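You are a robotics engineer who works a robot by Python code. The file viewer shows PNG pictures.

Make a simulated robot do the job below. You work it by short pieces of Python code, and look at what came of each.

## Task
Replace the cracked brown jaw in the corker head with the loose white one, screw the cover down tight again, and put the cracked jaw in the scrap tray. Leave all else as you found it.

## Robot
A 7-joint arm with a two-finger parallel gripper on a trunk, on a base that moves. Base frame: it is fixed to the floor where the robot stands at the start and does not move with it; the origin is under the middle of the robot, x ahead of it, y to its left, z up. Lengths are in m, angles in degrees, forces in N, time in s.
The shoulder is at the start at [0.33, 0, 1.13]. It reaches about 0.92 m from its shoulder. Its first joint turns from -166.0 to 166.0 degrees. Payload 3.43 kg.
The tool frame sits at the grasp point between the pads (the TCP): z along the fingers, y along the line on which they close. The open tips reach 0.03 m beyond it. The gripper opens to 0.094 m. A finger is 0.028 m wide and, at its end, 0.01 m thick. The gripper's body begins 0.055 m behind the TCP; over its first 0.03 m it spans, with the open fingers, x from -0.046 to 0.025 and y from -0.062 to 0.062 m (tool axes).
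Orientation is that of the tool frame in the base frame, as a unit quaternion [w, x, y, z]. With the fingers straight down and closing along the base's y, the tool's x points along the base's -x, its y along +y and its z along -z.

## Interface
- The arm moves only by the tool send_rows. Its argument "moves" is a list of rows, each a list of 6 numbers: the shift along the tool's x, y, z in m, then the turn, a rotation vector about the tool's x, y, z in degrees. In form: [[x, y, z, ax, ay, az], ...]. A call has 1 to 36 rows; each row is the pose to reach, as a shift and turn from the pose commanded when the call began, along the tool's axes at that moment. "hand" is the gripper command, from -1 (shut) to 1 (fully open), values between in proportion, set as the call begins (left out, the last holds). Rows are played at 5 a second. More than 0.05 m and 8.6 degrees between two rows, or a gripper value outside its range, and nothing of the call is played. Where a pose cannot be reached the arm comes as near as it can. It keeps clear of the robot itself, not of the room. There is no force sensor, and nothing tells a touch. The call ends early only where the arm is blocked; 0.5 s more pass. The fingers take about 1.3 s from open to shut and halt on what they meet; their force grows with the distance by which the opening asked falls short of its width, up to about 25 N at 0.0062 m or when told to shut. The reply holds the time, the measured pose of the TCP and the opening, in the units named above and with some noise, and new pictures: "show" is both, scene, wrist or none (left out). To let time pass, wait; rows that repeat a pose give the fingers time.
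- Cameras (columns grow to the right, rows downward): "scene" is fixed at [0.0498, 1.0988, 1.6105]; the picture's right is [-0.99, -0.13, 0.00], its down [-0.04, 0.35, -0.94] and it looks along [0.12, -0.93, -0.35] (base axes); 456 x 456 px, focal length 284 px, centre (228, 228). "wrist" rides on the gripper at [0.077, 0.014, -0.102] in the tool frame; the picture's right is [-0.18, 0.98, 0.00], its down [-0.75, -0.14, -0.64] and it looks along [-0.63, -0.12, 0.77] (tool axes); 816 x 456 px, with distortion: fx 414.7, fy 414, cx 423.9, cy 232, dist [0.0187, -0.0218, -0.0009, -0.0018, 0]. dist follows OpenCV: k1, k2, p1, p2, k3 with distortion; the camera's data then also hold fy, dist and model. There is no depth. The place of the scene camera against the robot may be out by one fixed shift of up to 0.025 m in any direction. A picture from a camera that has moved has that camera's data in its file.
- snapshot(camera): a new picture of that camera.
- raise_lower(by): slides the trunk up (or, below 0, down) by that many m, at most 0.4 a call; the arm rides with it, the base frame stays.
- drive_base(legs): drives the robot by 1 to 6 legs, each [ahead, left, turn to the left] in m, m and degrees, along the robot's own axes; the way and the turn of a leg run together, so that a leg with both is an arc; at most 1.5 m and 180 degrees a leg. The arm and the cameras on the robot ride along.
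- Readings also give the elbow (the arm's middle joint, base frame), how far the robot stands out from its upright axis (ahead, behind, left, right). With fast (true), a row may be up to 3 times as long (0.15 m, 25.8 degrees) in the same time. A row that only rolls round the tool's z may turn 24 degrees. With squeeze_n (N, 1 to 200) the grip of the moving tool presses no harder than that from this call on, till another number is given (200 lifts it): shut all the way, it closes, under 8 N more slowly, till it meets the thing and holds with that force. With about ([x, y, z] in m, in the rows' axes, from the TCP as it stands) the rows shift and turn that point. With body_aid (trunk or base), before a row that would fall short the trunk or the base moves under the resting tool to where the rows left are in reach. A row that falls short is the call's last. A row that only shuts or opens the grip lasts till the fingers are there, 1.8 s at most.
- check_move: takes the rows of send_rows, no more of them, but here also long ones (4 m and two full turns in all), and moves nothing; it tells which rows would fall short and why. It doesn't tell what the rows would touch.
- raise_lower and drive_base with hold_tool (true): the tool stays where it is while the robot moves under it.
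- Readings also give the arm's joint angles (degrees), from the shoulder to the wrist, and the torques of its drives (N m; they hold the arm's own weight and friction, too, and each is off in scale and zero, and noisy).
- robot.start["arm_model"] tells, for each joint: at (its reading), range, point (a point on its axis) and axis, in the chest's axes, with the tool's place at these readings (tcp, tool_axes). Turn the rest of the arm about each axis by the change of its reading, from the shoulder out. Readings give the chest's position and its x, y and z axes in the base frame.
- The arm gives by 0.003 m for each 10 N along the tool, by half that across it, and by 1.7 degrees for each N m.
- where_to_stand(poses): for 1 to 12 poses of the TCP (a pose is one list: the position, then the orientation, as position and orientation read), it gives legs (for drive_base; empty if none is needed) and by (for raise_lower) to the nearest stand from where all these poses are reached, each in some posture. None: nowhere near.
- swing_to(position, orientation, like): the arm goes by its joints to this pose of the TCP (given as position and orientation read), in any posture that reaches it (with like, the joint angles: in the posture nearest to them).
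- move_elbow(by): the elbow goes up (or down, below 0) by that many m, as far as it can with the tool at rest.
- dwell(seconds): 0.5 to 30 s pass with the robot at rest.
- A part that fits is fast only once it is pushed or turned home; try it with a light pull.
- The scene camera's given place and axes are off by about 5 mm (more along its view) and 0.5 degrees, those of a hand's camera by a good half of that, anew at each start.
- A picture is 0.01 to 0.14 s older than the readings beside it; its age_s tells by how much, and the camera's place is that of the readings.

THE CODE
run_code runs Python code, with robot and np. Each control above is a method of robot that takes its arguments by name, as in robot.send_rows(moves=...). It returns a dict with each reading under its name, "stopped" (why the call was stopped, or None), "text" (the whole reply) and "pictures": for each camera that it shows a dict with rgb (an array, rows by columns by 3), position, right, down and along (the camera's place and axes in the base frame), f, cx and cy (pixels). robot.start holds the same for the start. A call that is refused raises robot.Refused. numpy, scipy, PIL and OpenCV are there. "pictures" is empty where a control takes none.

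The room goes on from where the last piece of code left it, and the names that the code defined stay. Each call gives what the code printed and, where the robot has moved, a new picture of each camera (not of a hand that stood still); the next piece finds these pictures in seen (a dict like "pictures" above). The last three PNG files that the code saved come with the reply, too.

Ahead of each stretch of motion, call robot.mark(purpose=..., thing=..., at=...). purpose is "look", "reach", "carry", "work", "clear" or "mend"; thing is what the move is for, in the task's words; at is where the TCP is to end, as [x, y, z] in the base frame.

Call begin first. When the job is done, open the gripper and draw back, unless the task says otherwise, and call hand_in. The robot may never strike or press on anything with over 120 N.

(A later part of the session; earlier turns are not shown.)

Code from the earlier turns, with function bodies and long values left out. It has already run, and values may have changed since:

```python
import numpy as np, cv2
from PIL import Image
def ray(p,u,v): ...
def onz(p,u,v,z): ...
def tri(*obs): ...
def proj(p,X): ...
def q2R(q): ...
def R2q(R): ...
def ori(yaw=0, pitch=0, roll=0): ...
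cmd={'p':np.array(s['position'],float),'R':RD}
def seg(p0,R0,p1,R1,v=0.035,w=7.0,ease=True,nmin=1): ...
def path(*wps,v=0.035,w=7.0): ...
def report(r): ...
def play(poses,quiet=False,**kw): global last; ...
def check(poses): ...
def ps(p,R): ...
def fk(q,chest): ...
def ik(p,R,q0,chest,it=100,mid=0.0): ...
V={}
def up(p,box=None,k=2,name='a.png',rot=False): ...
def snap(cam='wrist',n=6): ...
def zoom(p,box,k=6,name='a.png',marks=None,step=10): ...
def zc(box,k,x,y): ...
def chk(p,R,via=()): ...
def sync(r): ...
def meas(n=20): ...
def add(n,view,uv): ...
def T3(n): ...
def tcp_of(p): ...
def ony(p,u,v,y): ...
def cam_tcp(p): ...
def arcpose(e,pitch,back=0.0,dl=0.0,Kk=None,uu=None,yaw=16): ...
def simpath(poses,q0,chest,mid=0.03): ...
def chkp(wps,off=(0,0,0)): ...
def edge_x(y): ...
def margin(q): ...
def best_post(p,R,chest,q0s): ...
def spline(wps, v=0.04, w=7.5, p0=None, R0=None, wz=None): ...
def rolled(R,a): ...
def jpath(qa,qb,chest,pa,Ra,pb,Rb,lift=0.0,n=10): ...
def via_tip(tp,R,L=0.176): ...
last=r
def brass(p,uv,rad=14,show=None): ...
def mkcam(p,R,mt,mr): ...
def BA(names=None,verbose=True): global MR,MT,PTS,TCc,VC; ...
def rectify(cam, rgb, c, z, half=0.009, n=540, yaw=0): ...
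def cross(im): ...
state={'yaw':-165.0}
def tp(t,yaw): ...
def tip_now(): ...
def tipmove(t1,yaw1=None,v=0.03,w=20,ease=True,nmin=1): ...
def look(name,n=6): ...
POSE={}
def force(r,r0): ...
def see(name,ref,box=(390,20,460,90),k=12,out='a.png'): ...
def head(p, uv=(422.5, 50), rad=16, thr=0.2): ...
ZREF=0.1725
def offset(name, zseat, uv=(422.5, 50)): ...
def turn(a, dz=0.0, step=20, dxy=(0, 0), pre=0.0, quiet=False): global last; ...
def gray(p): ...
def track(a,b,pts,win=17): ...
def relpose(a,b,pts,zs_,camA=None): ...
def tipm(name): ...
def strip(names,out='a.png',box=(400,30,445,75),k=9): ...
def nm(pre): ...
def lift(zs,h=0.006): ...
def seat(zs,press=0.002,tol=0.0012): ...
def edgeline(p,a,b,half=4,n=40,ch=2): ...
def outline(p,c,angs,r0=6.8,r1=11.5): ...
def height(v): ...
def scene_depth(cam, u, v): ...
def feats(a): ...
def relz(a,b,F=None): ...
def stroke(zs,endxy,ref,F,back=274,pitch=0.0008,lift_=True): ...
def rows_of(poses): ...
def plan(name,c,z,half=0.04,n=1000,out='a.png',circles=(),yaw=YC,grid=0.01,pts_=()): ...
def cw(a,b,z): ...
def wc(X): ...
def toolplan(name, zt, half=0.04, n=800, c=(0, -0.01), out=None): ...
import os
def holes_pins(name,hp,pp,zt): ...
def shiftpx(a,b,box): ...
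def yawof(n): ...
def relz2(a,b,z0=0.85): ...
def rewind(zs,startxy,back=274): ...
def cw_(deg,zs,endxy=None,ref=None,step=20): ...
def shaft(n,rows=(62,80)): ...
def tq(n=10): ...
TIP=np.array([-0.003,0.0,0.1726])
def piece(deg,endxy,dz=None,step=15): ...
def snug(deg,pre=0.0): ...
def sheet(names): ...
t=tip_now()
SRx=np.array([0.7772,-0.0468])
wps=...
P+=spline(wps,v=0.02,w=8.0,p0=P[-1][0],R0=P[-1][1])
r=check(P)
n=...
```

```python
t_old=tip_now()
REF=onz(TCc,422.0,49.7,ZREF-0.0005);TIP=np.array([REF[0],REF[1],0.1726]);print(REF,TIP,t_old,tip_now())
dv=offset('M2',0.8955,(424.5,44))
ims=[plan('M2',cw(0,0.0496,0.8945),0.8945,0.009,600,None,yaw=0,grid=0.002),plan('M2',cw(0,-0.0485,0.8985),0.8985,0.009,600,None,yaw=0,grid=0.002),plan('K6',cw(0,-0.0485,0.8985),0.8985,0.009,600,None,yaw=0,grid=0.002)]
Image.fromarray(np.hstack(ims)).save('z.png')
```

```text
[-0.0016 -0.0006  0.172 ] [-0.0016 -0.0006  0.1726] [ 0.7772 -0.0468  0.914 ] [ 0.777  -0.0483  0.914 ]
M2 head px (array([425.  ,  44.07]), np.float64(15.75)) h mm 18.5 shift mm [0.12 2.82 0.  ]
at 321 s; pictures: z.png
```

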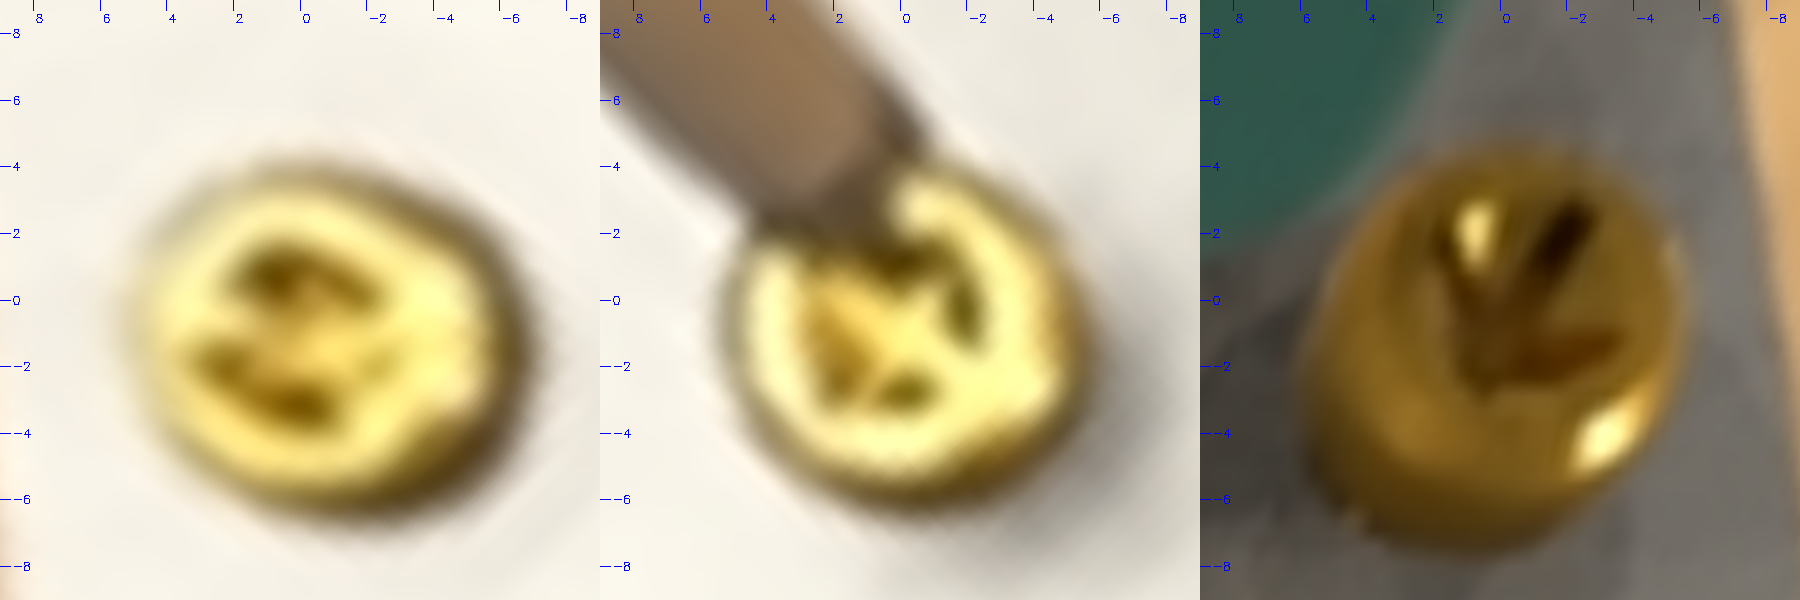

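```python
t=tip_now()
play(tipmove([t[0]+0.0001,t[1]+0.0024,0.902],None,v=0.006),quiet=True)
robot.mark(purpose='work',thing='right cover screw: screw it down',at=[0.7765,-0.048,1.064])
zs=0.8955
ns,ok=seat(zs);S0=ns[-1];print(ns,ok,tip_now(),last['joint torques'])
ims=[]
for n in ns+['e100']:
    zoom(V[n],(405,32,440,72),12,'t.png',marks=[(422,49.7)]);ims.append(np.array(Image.open('t.png')))
os.remove('t.png');Image.fromarray(np.hstack(ims)).save('z.png')
```

```text
a101 head px (array([421.62,  48.49]), np.float64(16.5)) h mm 6.2 shift mm [1.06 0.67 0.  ]
s102 head px (array([421.81,  49.06]), np.float64(16.62)) h mm 0.0 shift mm [-0.08 -0.25  0.  ]
s102 tip [ 0.7775 -0.0467  0.8972] F 13.5
['a101', 's102'] True [ 0.7781 -0.0452  0.8935] [1.09, 11.4, -5.56, 1.62, -0.05, -0.06, 0.03]
at 323 s; pictures: scene, wrist, z.png
```

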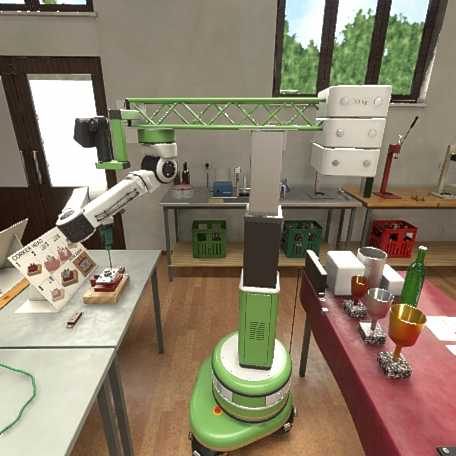

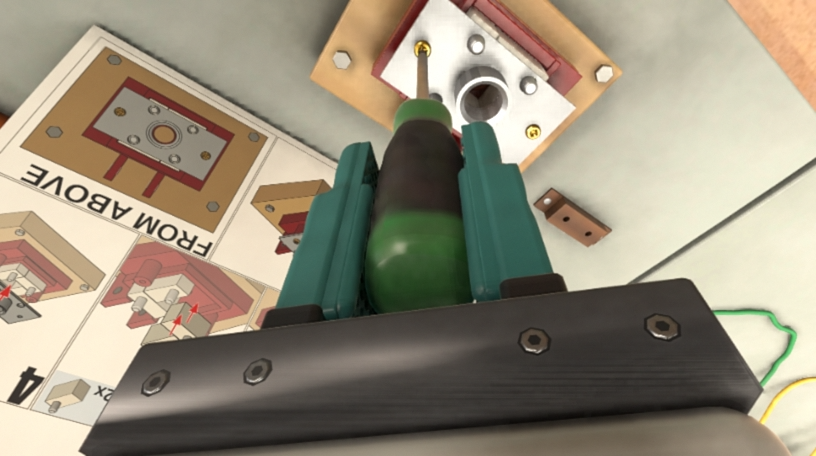

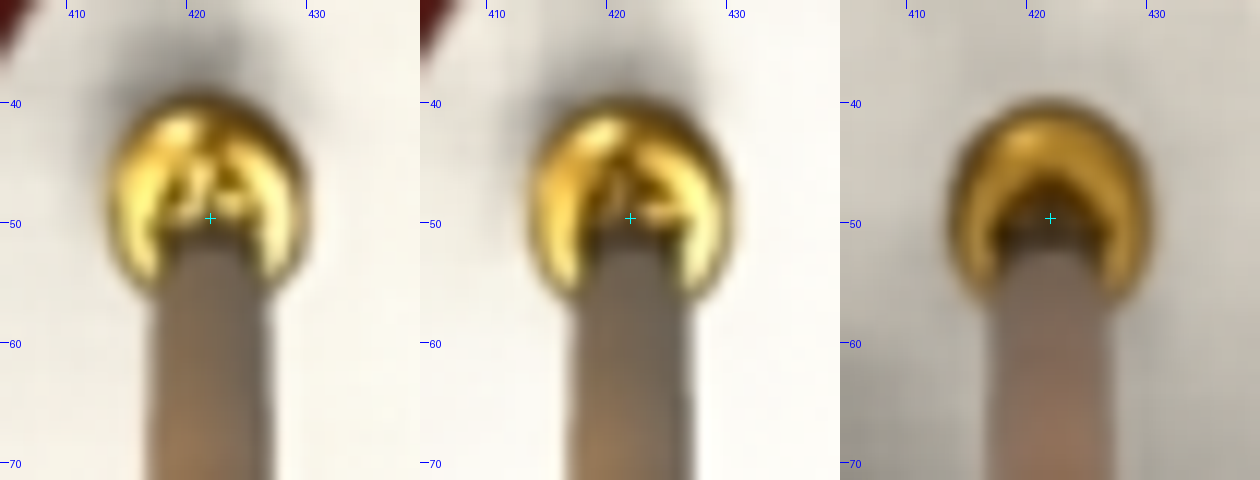

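```python
def cw_(deg,zs,endxy=None,ref=None,step=20,dz=None):
    turn(-deg,dz=-0.001*deg/360 if dz is None else dz,dxy=(0,0) if endxy is None else np.array(endxy)-tip_now()[:2],quiet=True,step=step)
    n=nm('e');look(n,6);zs-=0.001*deg/360
    print('  ==',n,'yaw',round(state['yaw']),tipm(n),'head',head(V[n]),'tq7',last['joint torques'][6],'q',last['joint angles'],'open',last['opening'],'' if ref is None else relz2(ref,n))
    return n,zs
E0,zs=cw_(274,zs,(0.7778,-0.0460),dz=-0.0005)
zoom(V[E0],(405,32,440,72),12,'z.png',marks=[(422,49.7)])
```

```text
== e103 yaw -219 [ 0.7774 -0.0471  0.895 ] head (array([422.88,  50.02]), np.float64(17.0)) tq7 0.0 q [-51.1, 85.7, 110.8, 125.1, -74.0, -75.7, 142.4] open 0.0297
at 326 s; pictures: scene, wrist, z.png
```

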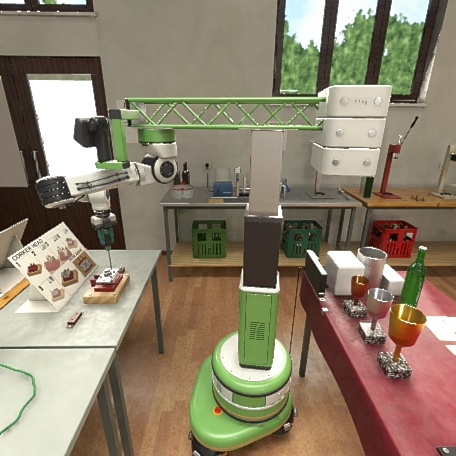

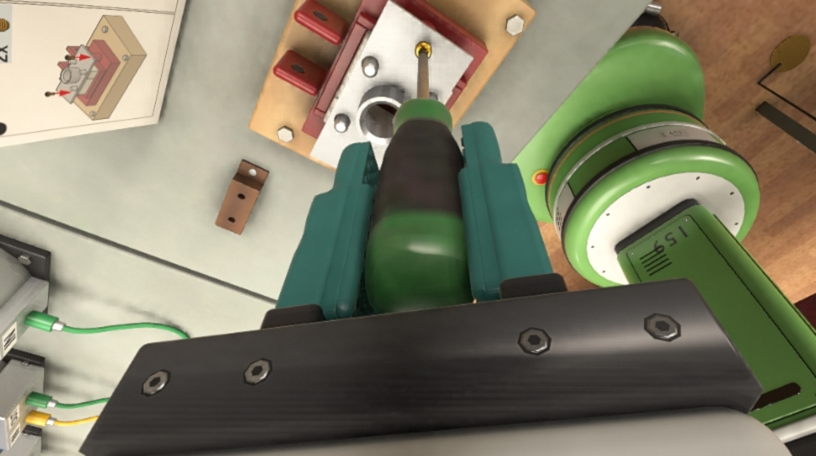

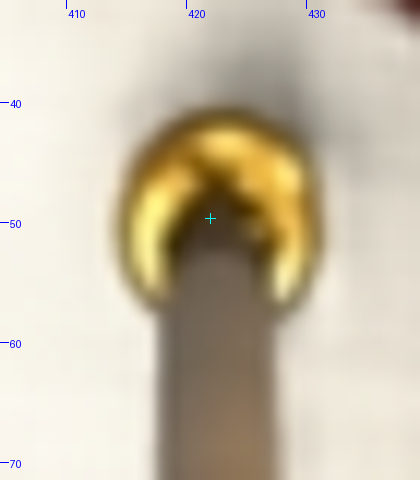

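```python
zs=0.8950
for i in range(2):
    s_,ok=rewind(zs,(0.7778,-0.0458));print(s_,ok,relz2(S0,s_))
    if not ok: break
    e_,zs=cw_(274,zs,(0.7778,-0.0462),E0)
print(zs)
```

```text
u104 tip [ 0.7785 -0.0476  0.9013] head (array([424.  ,  48.74]), np.float64(16.5))
u104 head px (array([424.  ,  48.74]), np.float64(16.5)) h mm 6.3 shift mm [-1.88  0.27  0.  ]
a105 head px (array([422.81,  46.54]), np.float64(16.38)) h mm 6.7 shift mm [-0.2   0.51  0.  ]
s106 head px (array([422.19,  49.82]), np.float64(16.88)) h mm 0.0 shift mm [0.07 0.24 0.  ]
s106 tip [ 0.7768 -0.047   0.8945] F 4.5
s106 True (array([ 0.08, -0.25, -1.67]), 167, 0.15)
  == e107 yaw -219 [ 0.7769 -0.0471  0.8938] head (array([423.06,  50.08]), np.float64(16.88)) tq7 -0.17 q [-51.3, 86.1, 111.0, 124.9, -74.5, -75.0, 142.9] open 0.0297 (array([ 0.14,  0.06, -0.86]), 92, 0.09)
u108 tip [ 0.777  -0.0472  0.901 ] head (array([423.  ,  47.98]), np.float64(16.25))
u108 head px (array([423.  ,  47.98]), np.float64(16.25)) h mm 6.8 shift mm [-1.18  0.44  0.  ]
a109 head px (array([422.19,  45.68]), np.float64(16.62)) h mm 6.5 shift mm [-0.35 -0.18  0.  ]
s110 head px (array([422.62,  50.27]), np.float64(17.0)) h mm 0.0 shift mm [0.08 0.61 0.  ]
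s110 tip [ 0.777  -0.048   0.8942] F 5.6
s110 True (array([ 0.12, -0.47, -2.46]), 189, 0.12)
  == e111 yaw -219 [ 0.7779 -0.0475  0.8936] head (array([423.31,  50.2 ]), np.float64(16.88)) tq7 -0.11 q [-50.7, 85.9, 111.5, 124.8, -73.7, -74.9, 142.4] open 0.0297 (array([ 0.31,  0.03, -1.56]), 138, 0.1)
0.8934777777777778
at 343 s; pictures: scene, wrist
```

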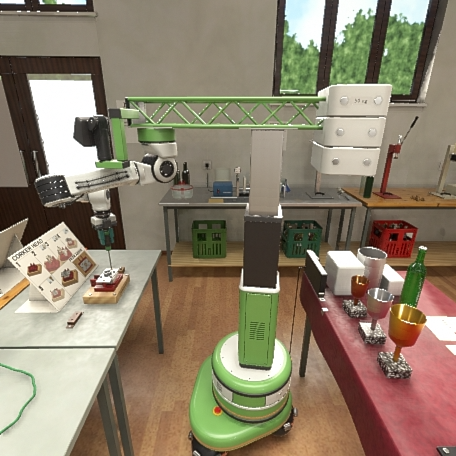

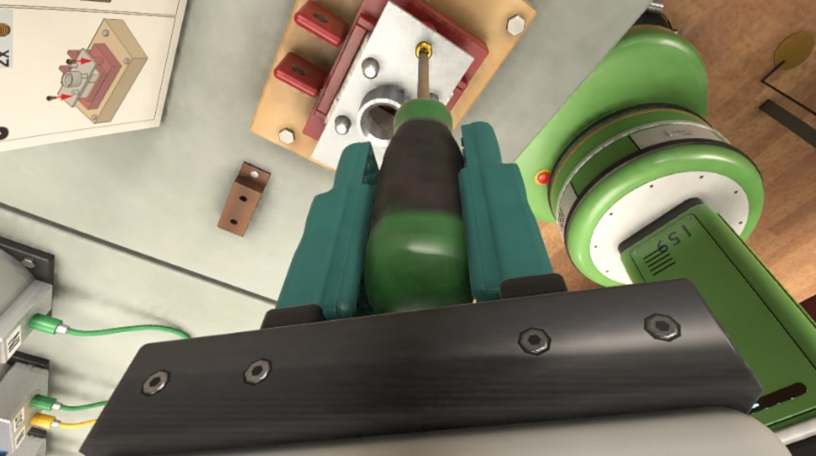

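```python
for i in range(2):
    s_,ok=rewind(zs,(0.7776,-0.0458));print(s_,ok,relz2(S0,s_))
    if not ok: break
    e_,zs=cw_(274,zs,(0.7772,-0.0460),E0)
    if last['joint torques'][6]>0.15: break
print(zs)
```

```text
u112 tip [ 0.7775 -0.0478  0.8995] head (array([422.62,  47.98]), np.float64(16.25))
u112 head px (array([422.62,  47.98]), np.float64(16.25)) h mm 6.0 shift mm [-0.86  0.43  0.  ]
a113 head px (array([422.38,  47.74]), np.float64(16.5)) h mm 7.1 shift mm [0.59 0.89 0.  ]
s114 head px (array([422.88,  50.13]), np.float64(16.75)) h mm 0.0 shift mm [-0.1   0.67  0.  ]
s114 tip [ 0.7769 -0.0489  0.8931] F 12.8
s114 True (array([ 0.26, -0.71, -3.2 ]), 186, 0.08)
  == e115 yaw -219 [ 0.777  -0.0466  0.8928] head (array([423.19,  50.2 ]), np.float64(16.88)) tq7 -0.01 q [-50.9, 86.0, 111.8, 125.0, -73.5, -74.5, 142.3] open 0.0297 (array([ 0.17,  0.13, -2.29]), 136, 0.11)
u116 tip [ 0.7756 -0.0467  0.8999] head (array([422.12,  45.26]), np.float64(16.75))
u116 head px (array([422.12,  45.26]), np.float64(16.75)) h mm 7.2 shift mm [ 0.23 -0.37  0.  ]
a117 head px (array([421.  ,  48.12]), np.float64(16.5)) h mm 6.9 shift mm [1.34 0.39 0.  ]
s118 head px (array([421.31,  45.84]), np.float64(17.12)) h mm 0.0 shift mm [-1.24 -1.79  0.  ]
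s118 tip [ 0.7772 -0.0455  0.8956] F 17.7
s118 False (array([ 0.78,  1.44, -0.88]), 183, 0.08)
0.8927166666666667
at 356 s; pictures: scene, wrist
```

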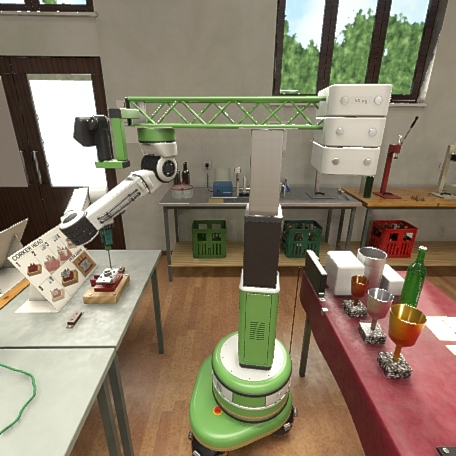

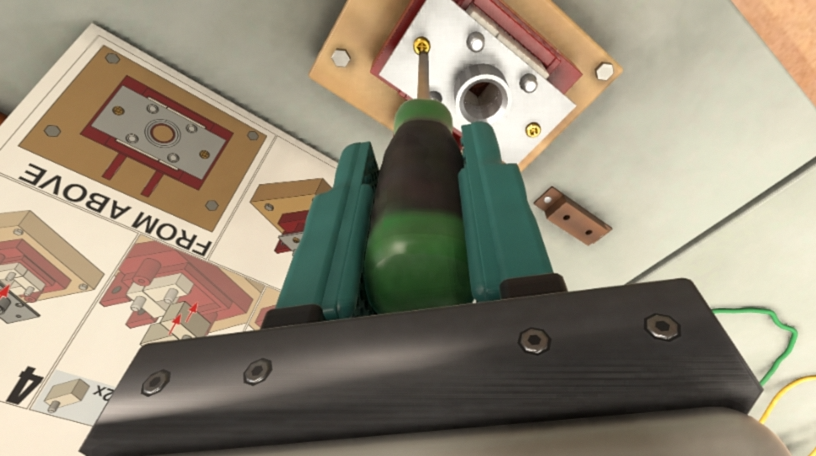

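```python
robot.mark(purpose='mend',thing='right cover screw: reseat the bit',at=[0.7765,-0.048,1.063])
t=tip_now();print(t)
x1,y1=t[0]-0.0008,t[1]-0.0019
P=[tp([t[0],t[1],0.8955],55),tp([x1,y1,0.8975],55),tp([x1,y1,0.8945],55),tp([x1,y1,zs-0.002],55)]
f0=last;play(P,quiet=True)
n=nm('s');look(n,6);dv=offset(n,tipm(n)[2]);print(tipm(n),relz2(S0,n),force(last,f0)[0])
zoom(V[n],(405,32,440,72),12,'z.png',marks=[(422,49.7)])
```

```text
[ 0.7789 -0.0454  0.8907]
s119 head px (array([423.06,  50.82]), np.float64(16.88)) h mm 0.0 shift mm [0.12 1.04 0.  ]
[ 0.7765 -0.0479  0.8927] (array([ 0.05, -1.04, -3.92]), 192, 0.12) -11.854919790453037
at 357 s; pictures: scene, wrist, z.png
```

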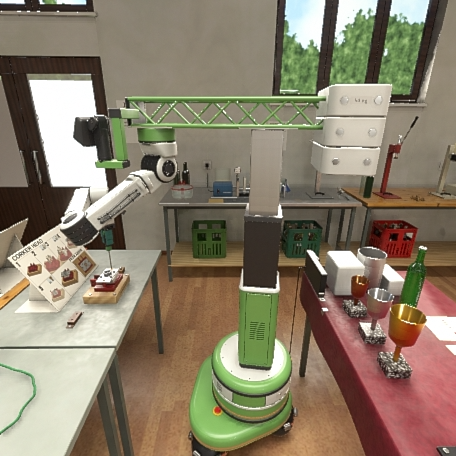

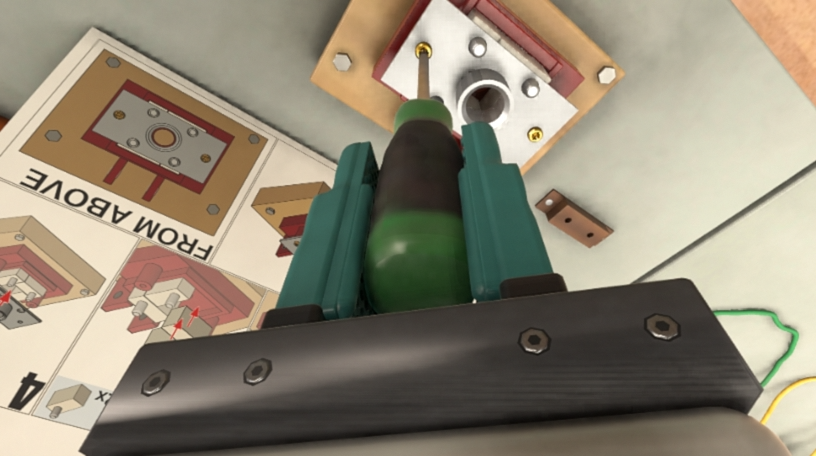

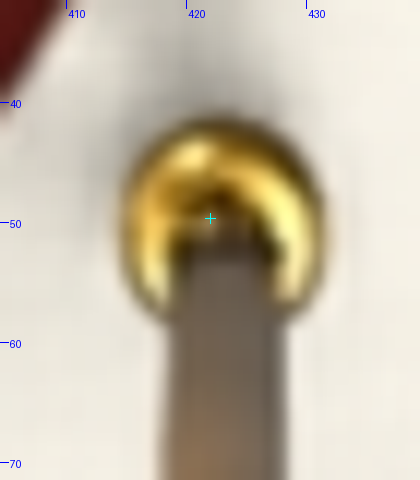

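```python
robot.mark(purpose='work',thing='right cover screw: screw it down tight',at=[0.7765,-0.048,1.062])
REF=onz(TCc,422.7,50.2,ZREF-0.0005)
e_,zs=cw_(274,zs,(0.7772,-0.0460),E0)
if last['joint torques'][6]<0.15:
    u_,hd=lift(zs,0.007);offset(u_,zs)
    turn(274,0,step=22,dxy=np.array([0.7778,-0.0462])-tip_now()[:2],quiet=True)
    n=nm('a');look(n,4);dv=offset(n,zs);print(tip_now(),tipm(n))
```

```text
== e120 yaw -219 [ 0.7765 -0.0465  0.8911] head (array([423.31,  50.2 ]), np.float64(16.88)) tq7 -0.01 q [-51.0, 86.2, 111.6, 125.2, -73.6, -74.6, 142.2] open 0.0297 (array([ 0.23,  0.12, -3.04]), 132, 0.07)
u121 tip [ 0.7765 -0.0479  0.898 ] head (array([421.12,  45.85]), np.float64(16.25))
u121 head px (array([421.12,  45.85]), np.float64(16.25)) h mm 6.0 shift mm [1.22 0.11 0.  ]
a122 head px (array([422.94,  48.17]), np.float64(16.38)) h mm 6.2 shift mm [0.43 0.63 0.  ]
[ 0.7778 -0.0462  0.899 ] [ 0.7754 -0.0487  0.8982]
at 364 s; pictures: scene, wrist
```

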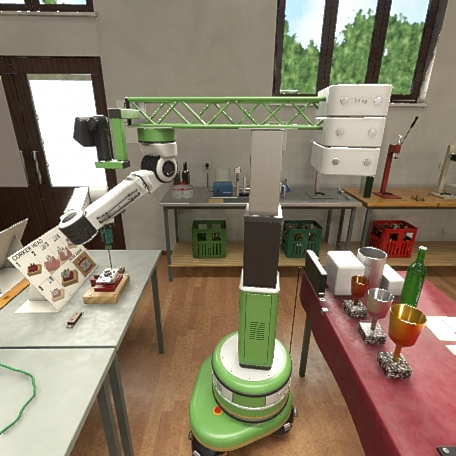

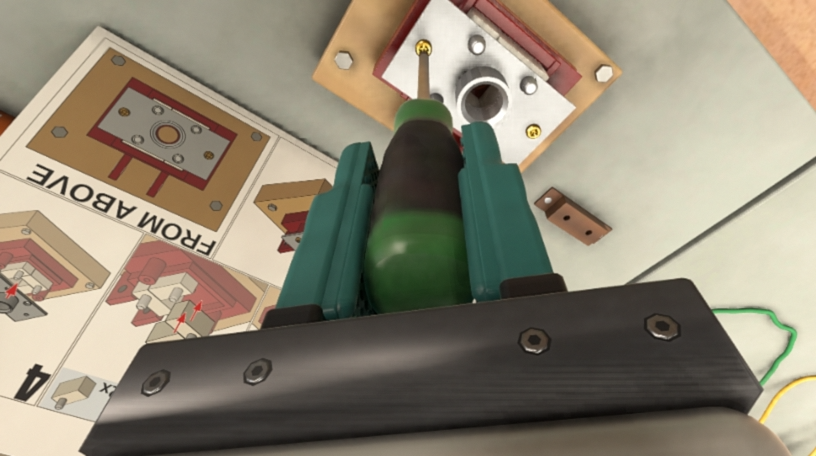

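```python
t=tip_now();zs=0.8918
play(tipmove([t[0]+0.0002,t[1]+0.0003,zs-0.002],None,v=0.005),quiet=True)
n=nm('s');look(n,4);dv=offset(n,tipm(n)[2]);d_=relz2(S0,n);print(tipm(n),d_)
if d_[0][2]<-4.2:
    n=piece(115,(0.7778,-0.0462),dz=-0.001,step=18);sheet([n])
```

```text
s123 head px (array([423.12,  50.26]), np.float64(16.75)) h mm 0.0 shift mm [-0.05  0.32  0.  ]
[ 0.7772 -0.0473  0.8917] (array([ 0.31, -0.98, -4.85]), 177, 0.17)
  == e124 yaw -60 meas -59.8 [ 0.7753 -0.0476  0.8921] head (array([423.5,  50.4]), np.float64(17.0)) tq [1.39, 13.62, -7.6, 1.24, 0.11, 0.39, -0.02] open 0.0297
at 367 s; pictures: scene, wrist, z.png
```

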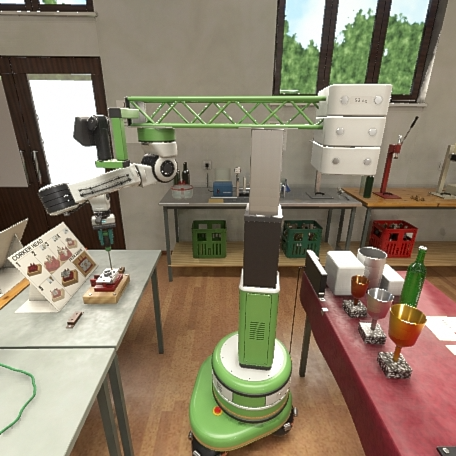

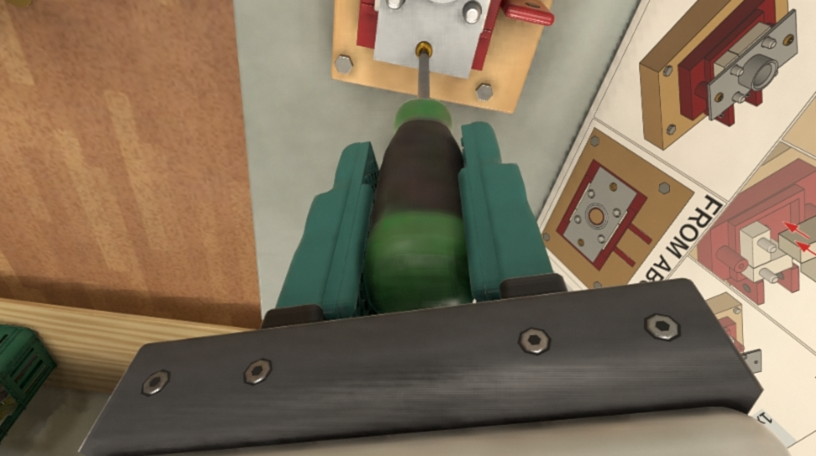

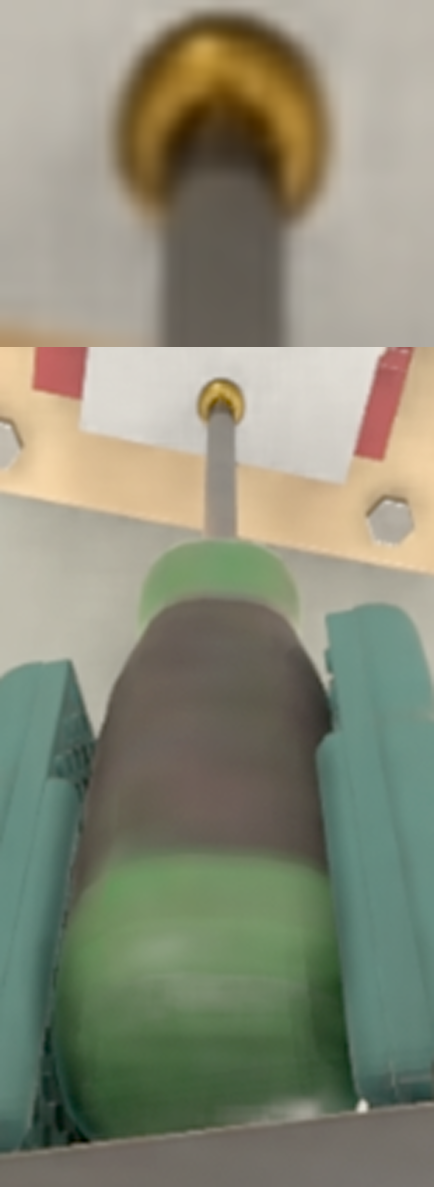

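```python
ns=[]
for i in range(5):
    turn(-20,dz=0,step=10,quiet=True)
    n=nm('e');look(n,6);ns.append(n)
    print(n,'cmd',round(state['yaw'],1),'meas',round(yawof(n),1),tipm(n),head(V[n],(423,50)),'tq7',last['joint torques'][6],'open',last['opening'],last['stopped'])
    if last['joint torques'][6]>0.15: break
sheet(['e124']+ns[-2:])
```

```text
e125 cmd -80 meas -80.0 [ 0.7753 -0.0478  0.8918] (array([423.44,  50.45]), np.float64(16.88)) tq7 0.0 open 0.0297 None
e126 cmd -100 meas -100.0 [ 0.7759 -0.0469  0.891 ] (array([423.31,  50.45]), np.float64(16.88)) tq7 -0.04 open 0.0297 None
e127 cmd -120 meas -119.8 [ 0.7763 -0.0473  0.8913] (array([423.31,  50.6 ]), np.float64(17.38)) tq7 0.0 open 0.0297 None
e128 cmd -140 meas -139.1 [ 0.7767 -0.0458  0.8917] (array([423.31,  50.48]), np.float64(17.38)) tq7 0.19 open 0.0302 None
at 371 s; pictures: scene, wrist, z.png
```

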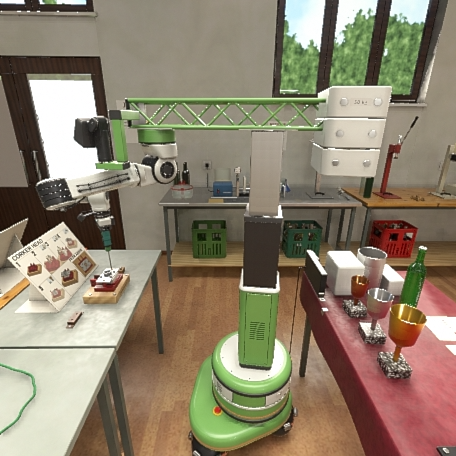

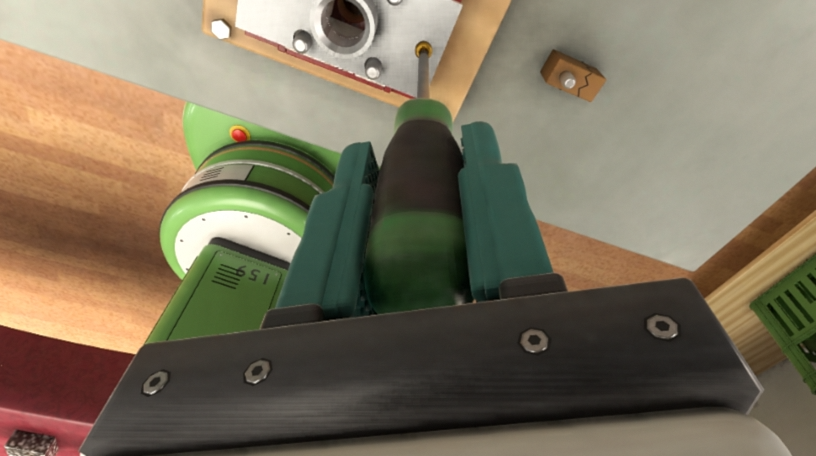

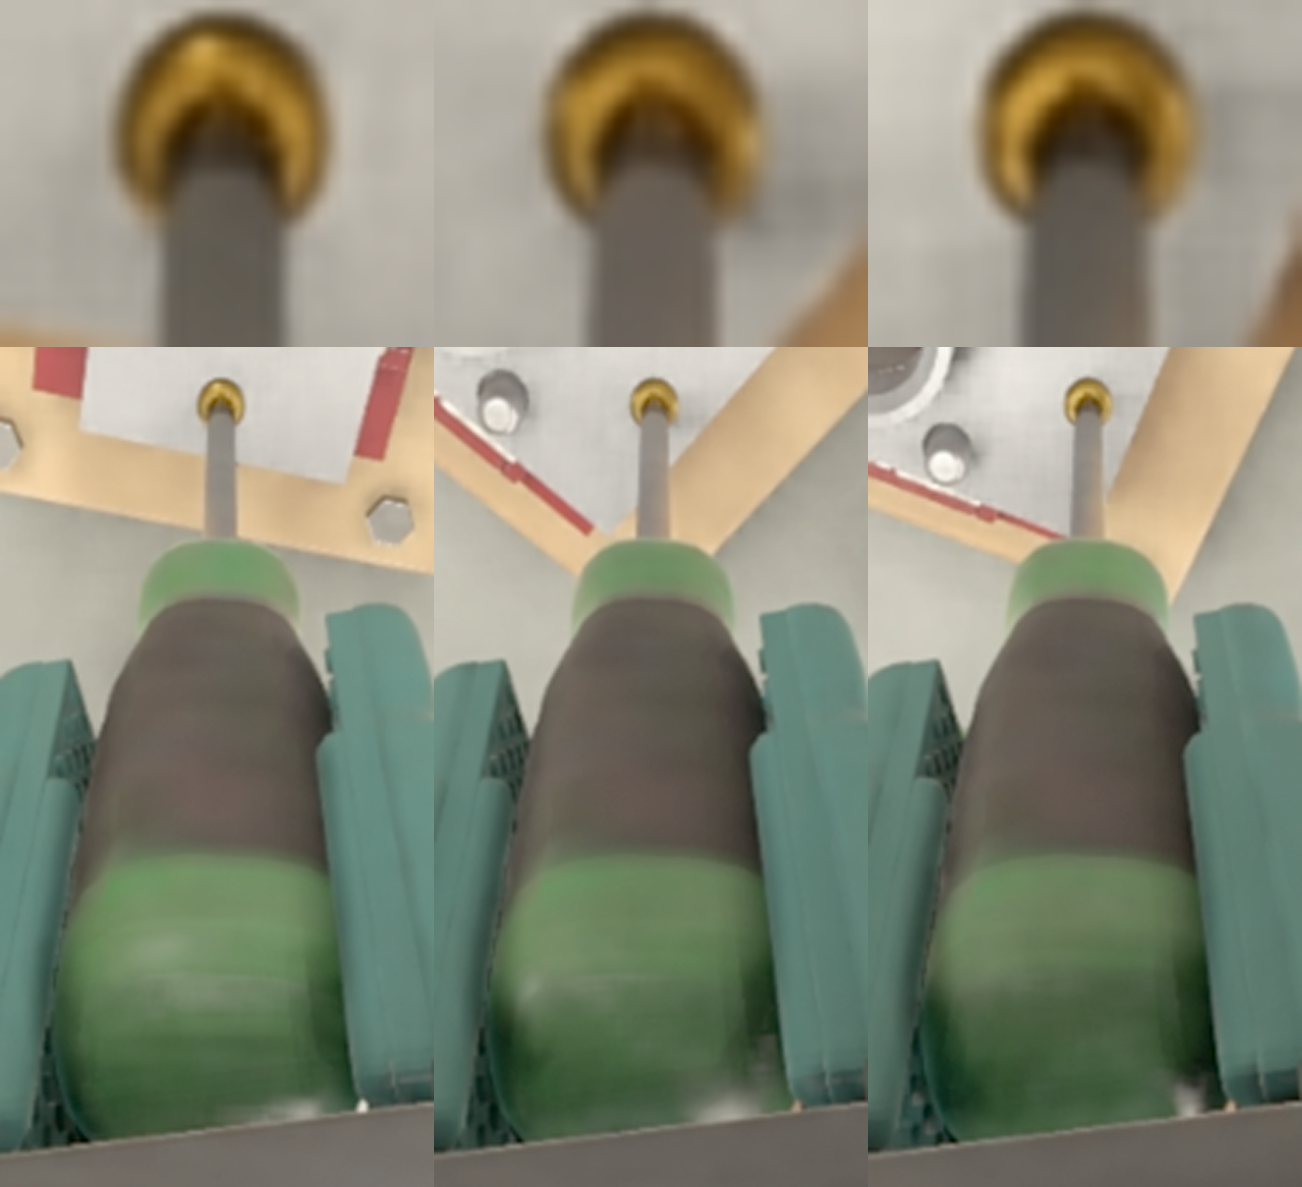

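```python
ns=[]
for i,deg in enumerate([16,10,8,6,6]):
    n=snug(deg,pre=0.001 if i==0 else 0);ns.append(n)
    if last['joint torques'][6]>0.66 or last['opening']>0.0315: break
sheet(['e128']+ns[-2:])
```

```text
e129 cmd -156 meas -155.1 [ 0.7767 -0.0465  0.8921] (array([423.12,  50.55]), np.float64(17.5)) tq7 0.43 open 0.0302 None
e130 cmd -166 meas -164.7 [ 0.7764 -0.0463  0.8918] (array([423.12,  50.56]), np.float64(17.75)) tq7 0.52 open 0.0302 None
e131 cmd -174 meas -172.4 [ 0.7771 -0.0466  0.8915] (array([423.  ,  50.42]), np.float64(17.5)) tq7 0.65 open 0.0301 None
e132 cmd -180 meas -178.4 [ 0.7764 -0.0469  0.8914] (array([423. ,  50.3]), np.float64(17.5)) tq7 0.65 open 0.0301 None
e133 cmd -186 meas 175.8 [ 0.7764 -0.0471  0.8911] (array([423.06,  50.36]), np.float64(17.38)) tq7 0.72 open 0.0301 None
at 376 s; pictures: scene, wrist, z.png
```

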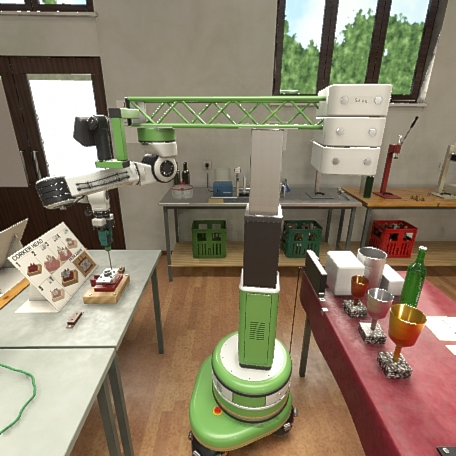

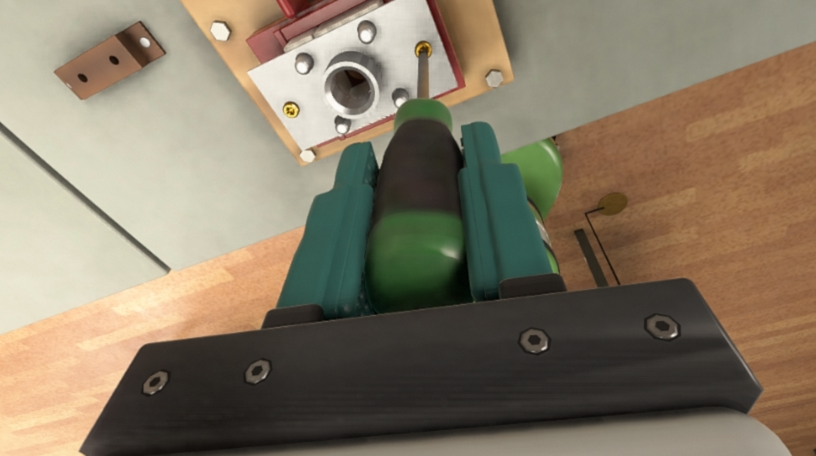

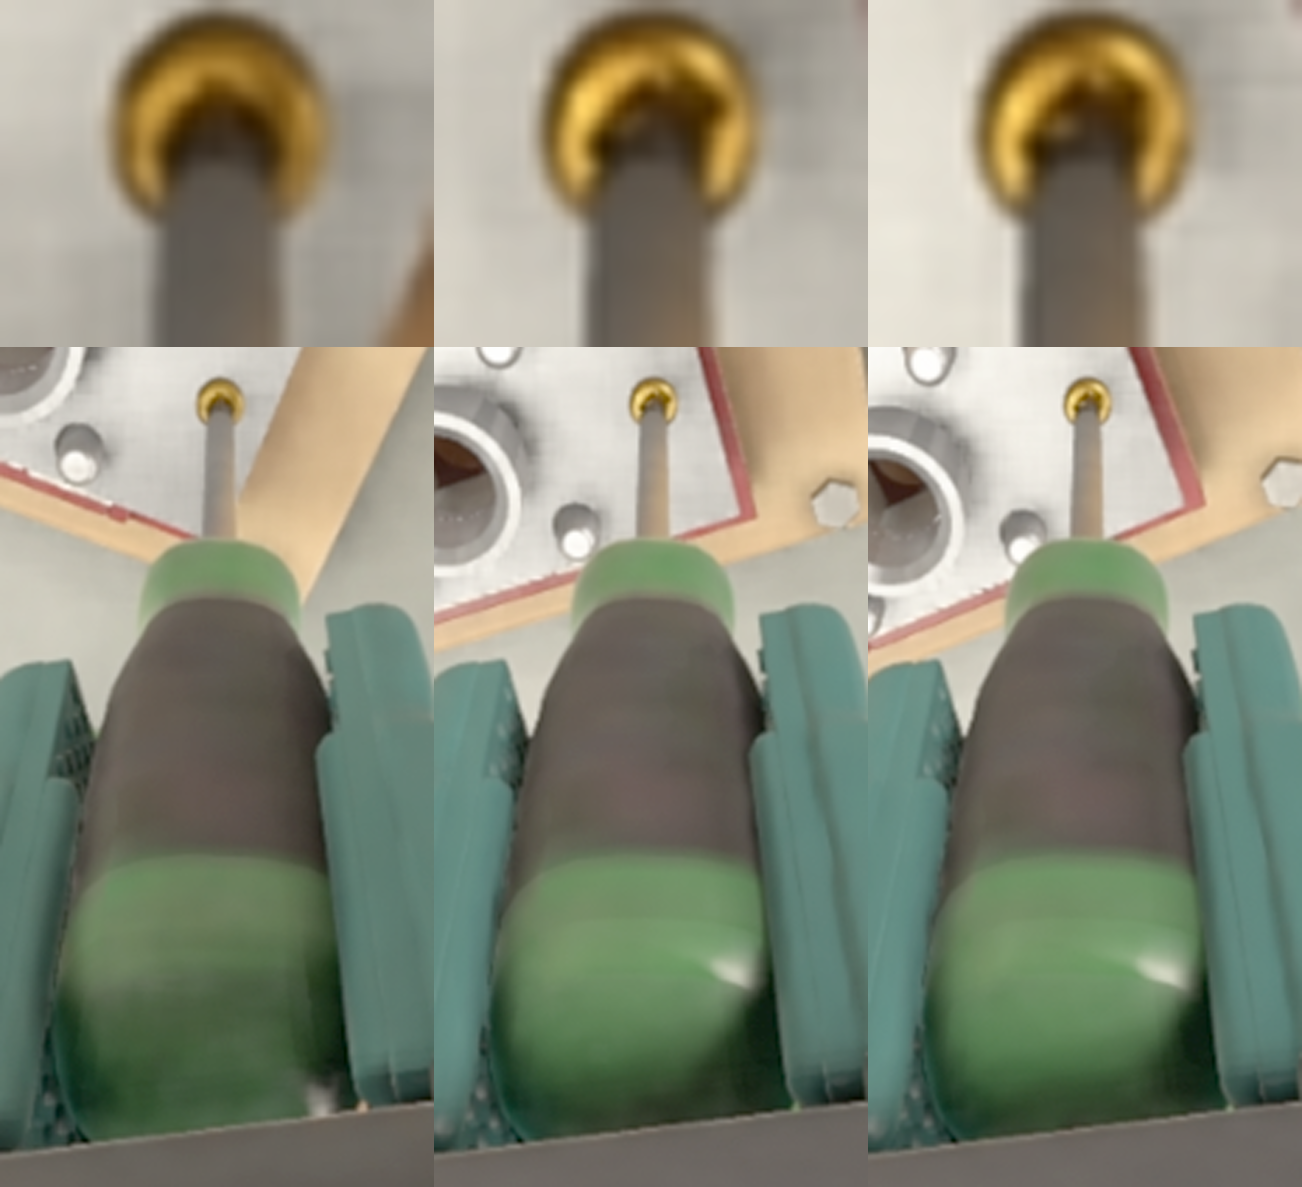

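```python
nsd=['sd1','sd2','sd3','g1','g2','g3','g4','h1','h2','h3','top1','rest1']
for n in nsd: print(n,POSE[n][0].round(3) if n in POSE else None, round(yawof(n)) if n in POSE else None)
ims=[cv2.putText(V[n]['rgb'].copy(),n,(10,30),0,1,(255,0,0),2) for n in nsd]
ims=[cv2.resize(i,(612,342),interpolation=cv2.INTER_AREA) for i in ims]
Image.fromarray(np.vstack([np.hstack(ims[i:i+3]) for i in range(0,12,3)])).save('m.png')
```

```text
sd1 None None
sd2 None None
sd3 None None
g1 None None
g2 None None
g3 None None
g4 None None
h1 None None
h2 None None
h3 None None
top1 None None
rest1 None None
at 376 s; pictures: m.png
```

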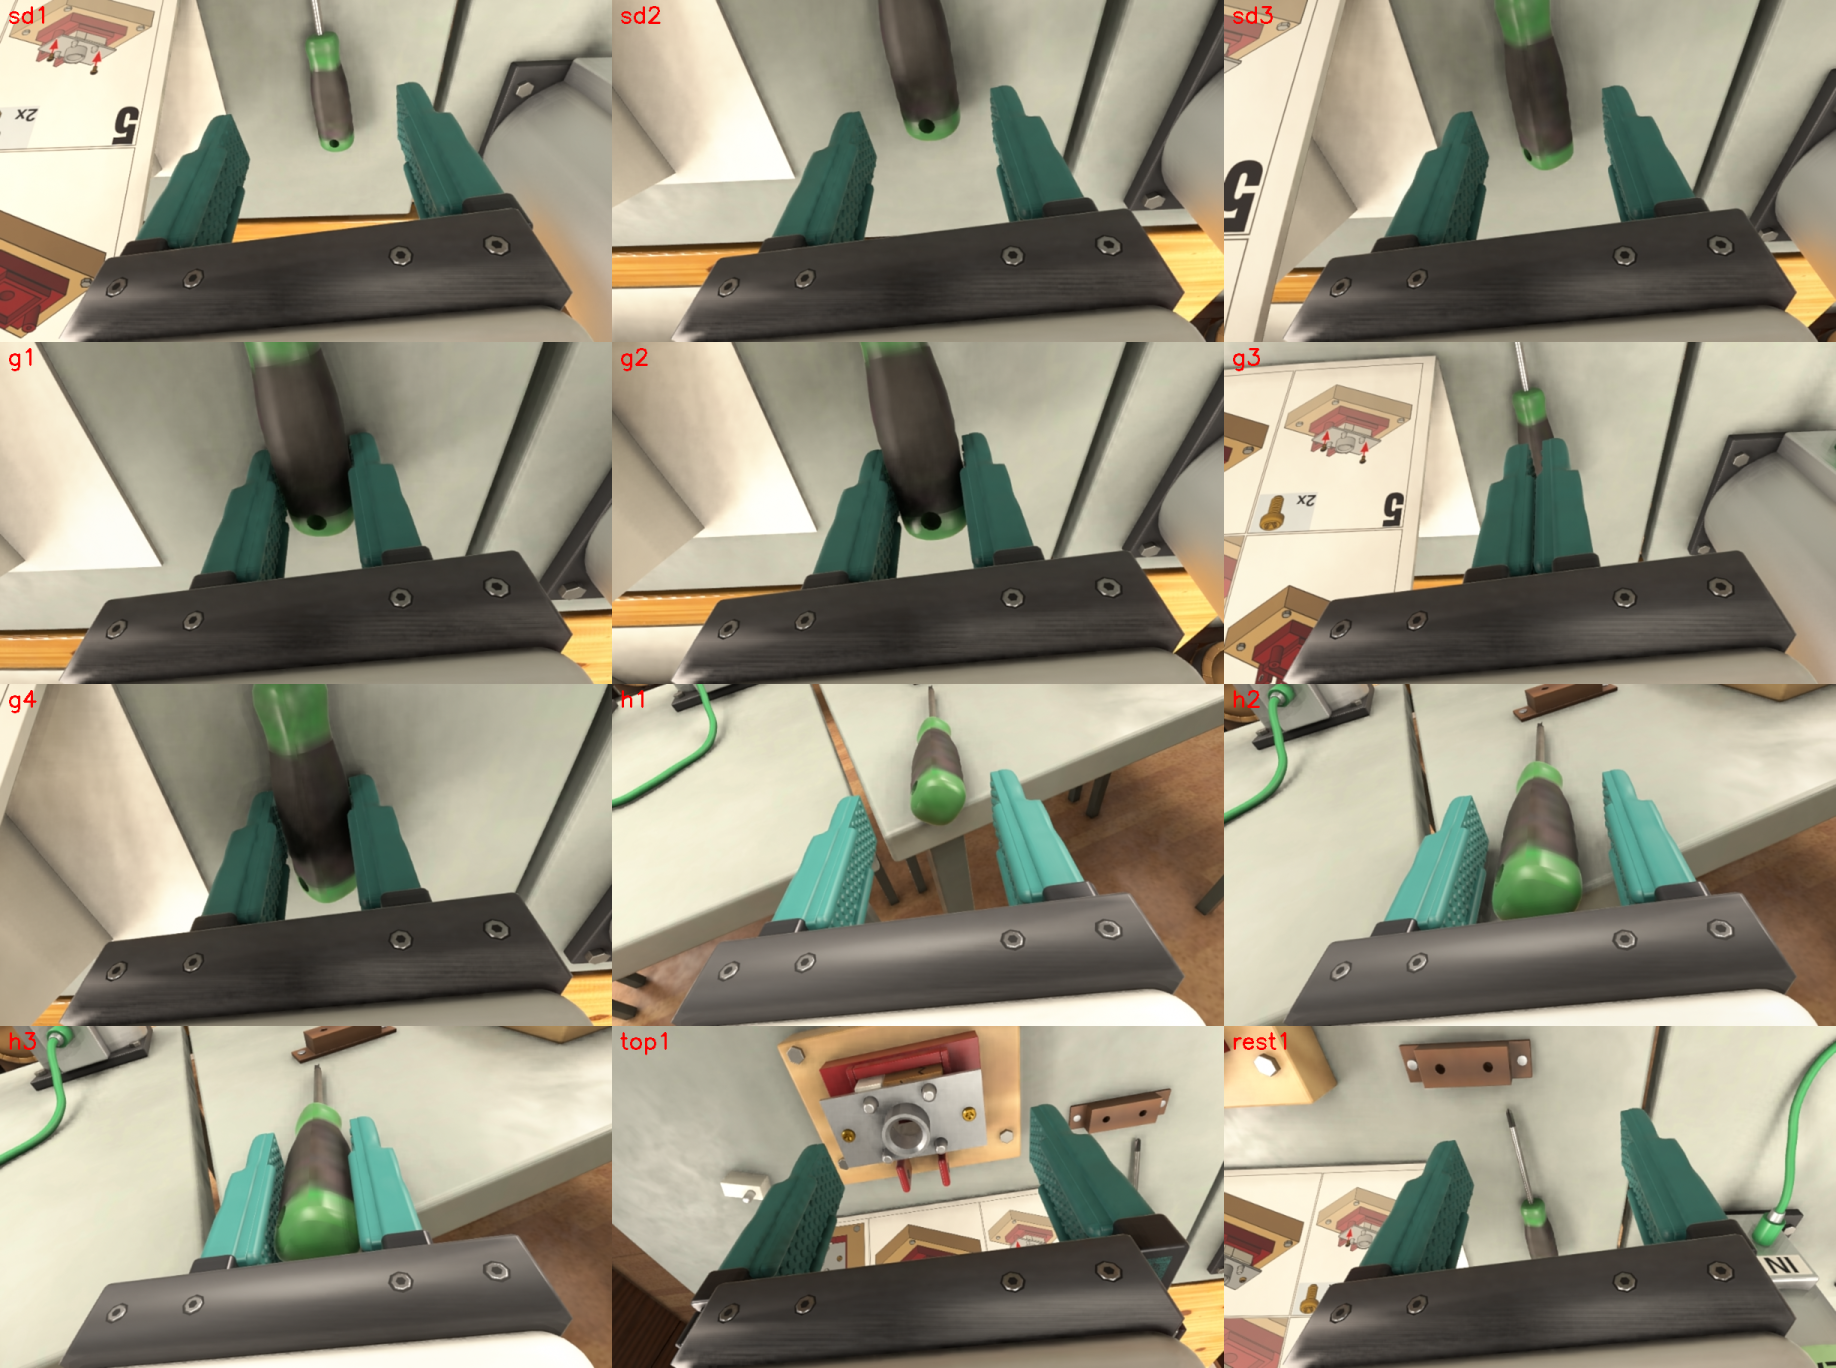

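```python
robot.mark(purpose='mend',thing='screwdriver: turn the grip back round its handle',at=[0.777,-0.047,1.062])
print(tip_now(),state['yaw'])
turn(3,dz=0.8903-tip_now()[2],step=3,quiet=True)
print(last['joint torques'][6],last['opening'])
def turn_sq(a,dz,sq,step=10,dxy=(0,0)):
    global last
    t0=tip_now();y0=state['yaw'];R0=cmd['R'];n=int(np.ceil(abs(a)/step))+1
    sp=np.ones(n);sp[0]=sp[-1]=0.5;ts=np.cumsum(sp)/sp.sum();sh=lambda t:np.array([dxy[0]*t,dxy[1]*t,dz*t])
    rows=[[float(x) for x in R0.inv().apply(sh(t))]+[0,0,float(-a*t)] for t in ts]
    last=robot.send_rows(moves=rows,about=[float(x) for x in TIP],hand=-1,squeeze_n=sq)
    state['yaw']=y0+a;cmd['p'],cmd['R']=tp(t0+sh(1),y0+a)
    n=nm('r');look(n,6)
    print(n,'cmd',round(state['yaw'],1),'meas',round(yawof(n),1),tipm(n),head(V[n],(423,50)),'tq7',last['joint torques'][6],'open',last['opening'],last['stopped']);return n
last=robot.send_rows(moves=[[0,0,0,0,0,0]],hand=-1,squeeze_n=8);print(last['opening'],last['joint torques'][6])
n=turn_sq(18,-0.001,8,step=8);sheet(['e133',n])
```

```text
[ 0.7778 -0.0462  0.8878] -186
-0.09 0.0301
0.0302 0.0
r134 cmd -165 meas -165.8 [ 0.7773 -0.047   0.8906] (array([423.  ,  52.82]), np.float64(17.75)) tq7 -0.35 open 0.0316 None
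at 379 s; pictures: scene, wrist, z.png
```

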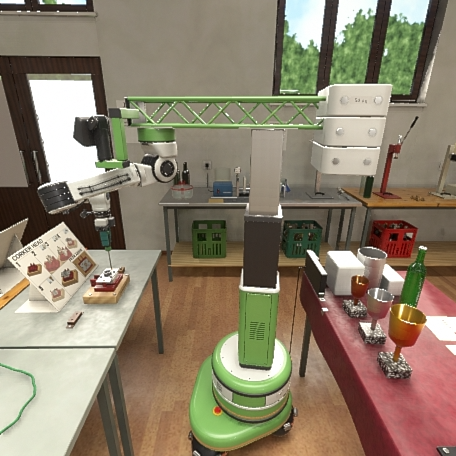

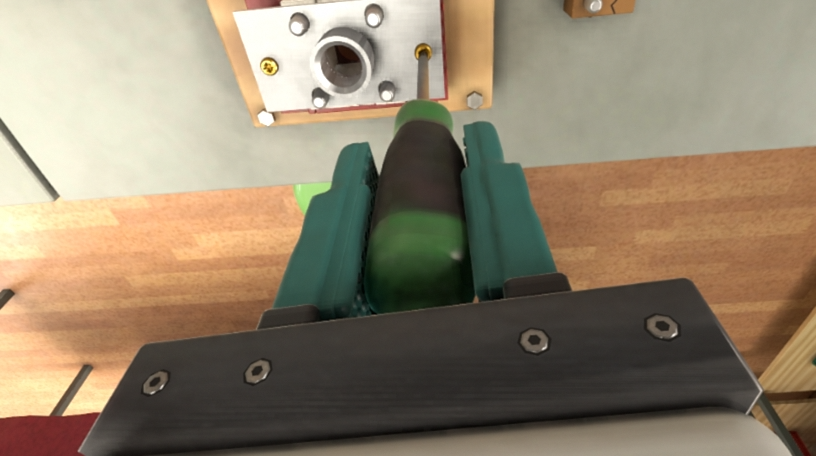

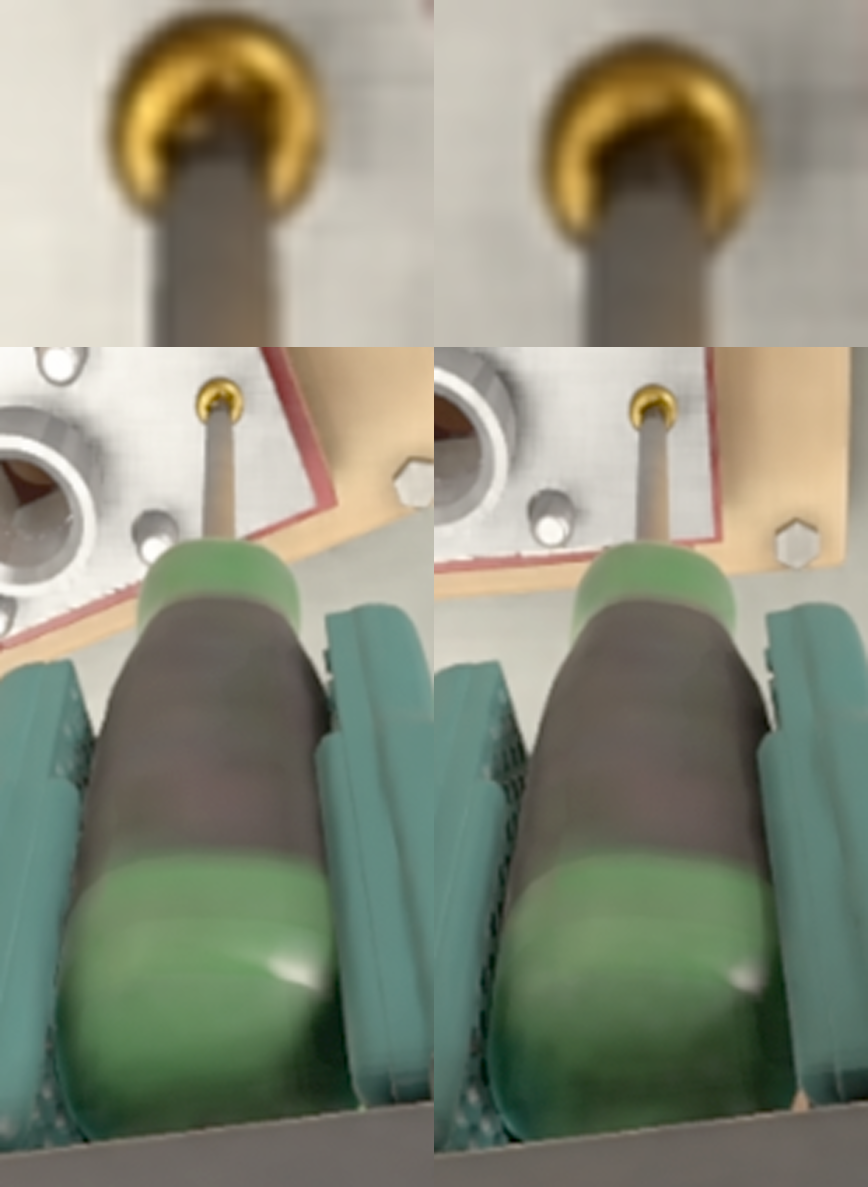

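```python
n2=turn_sq(30,-0.001,8,step=10);sheet(['e133',n,n2])
```

```text
r135 cmd -135 meas -135.3 [ 0.7771 -0.0467  0.8894] (array([422.94,  53.14]), np.float64(17.88)) tq7 -0.17 open 0.0334 None
at 380 s; pictures: scene, wrist, z.png
```

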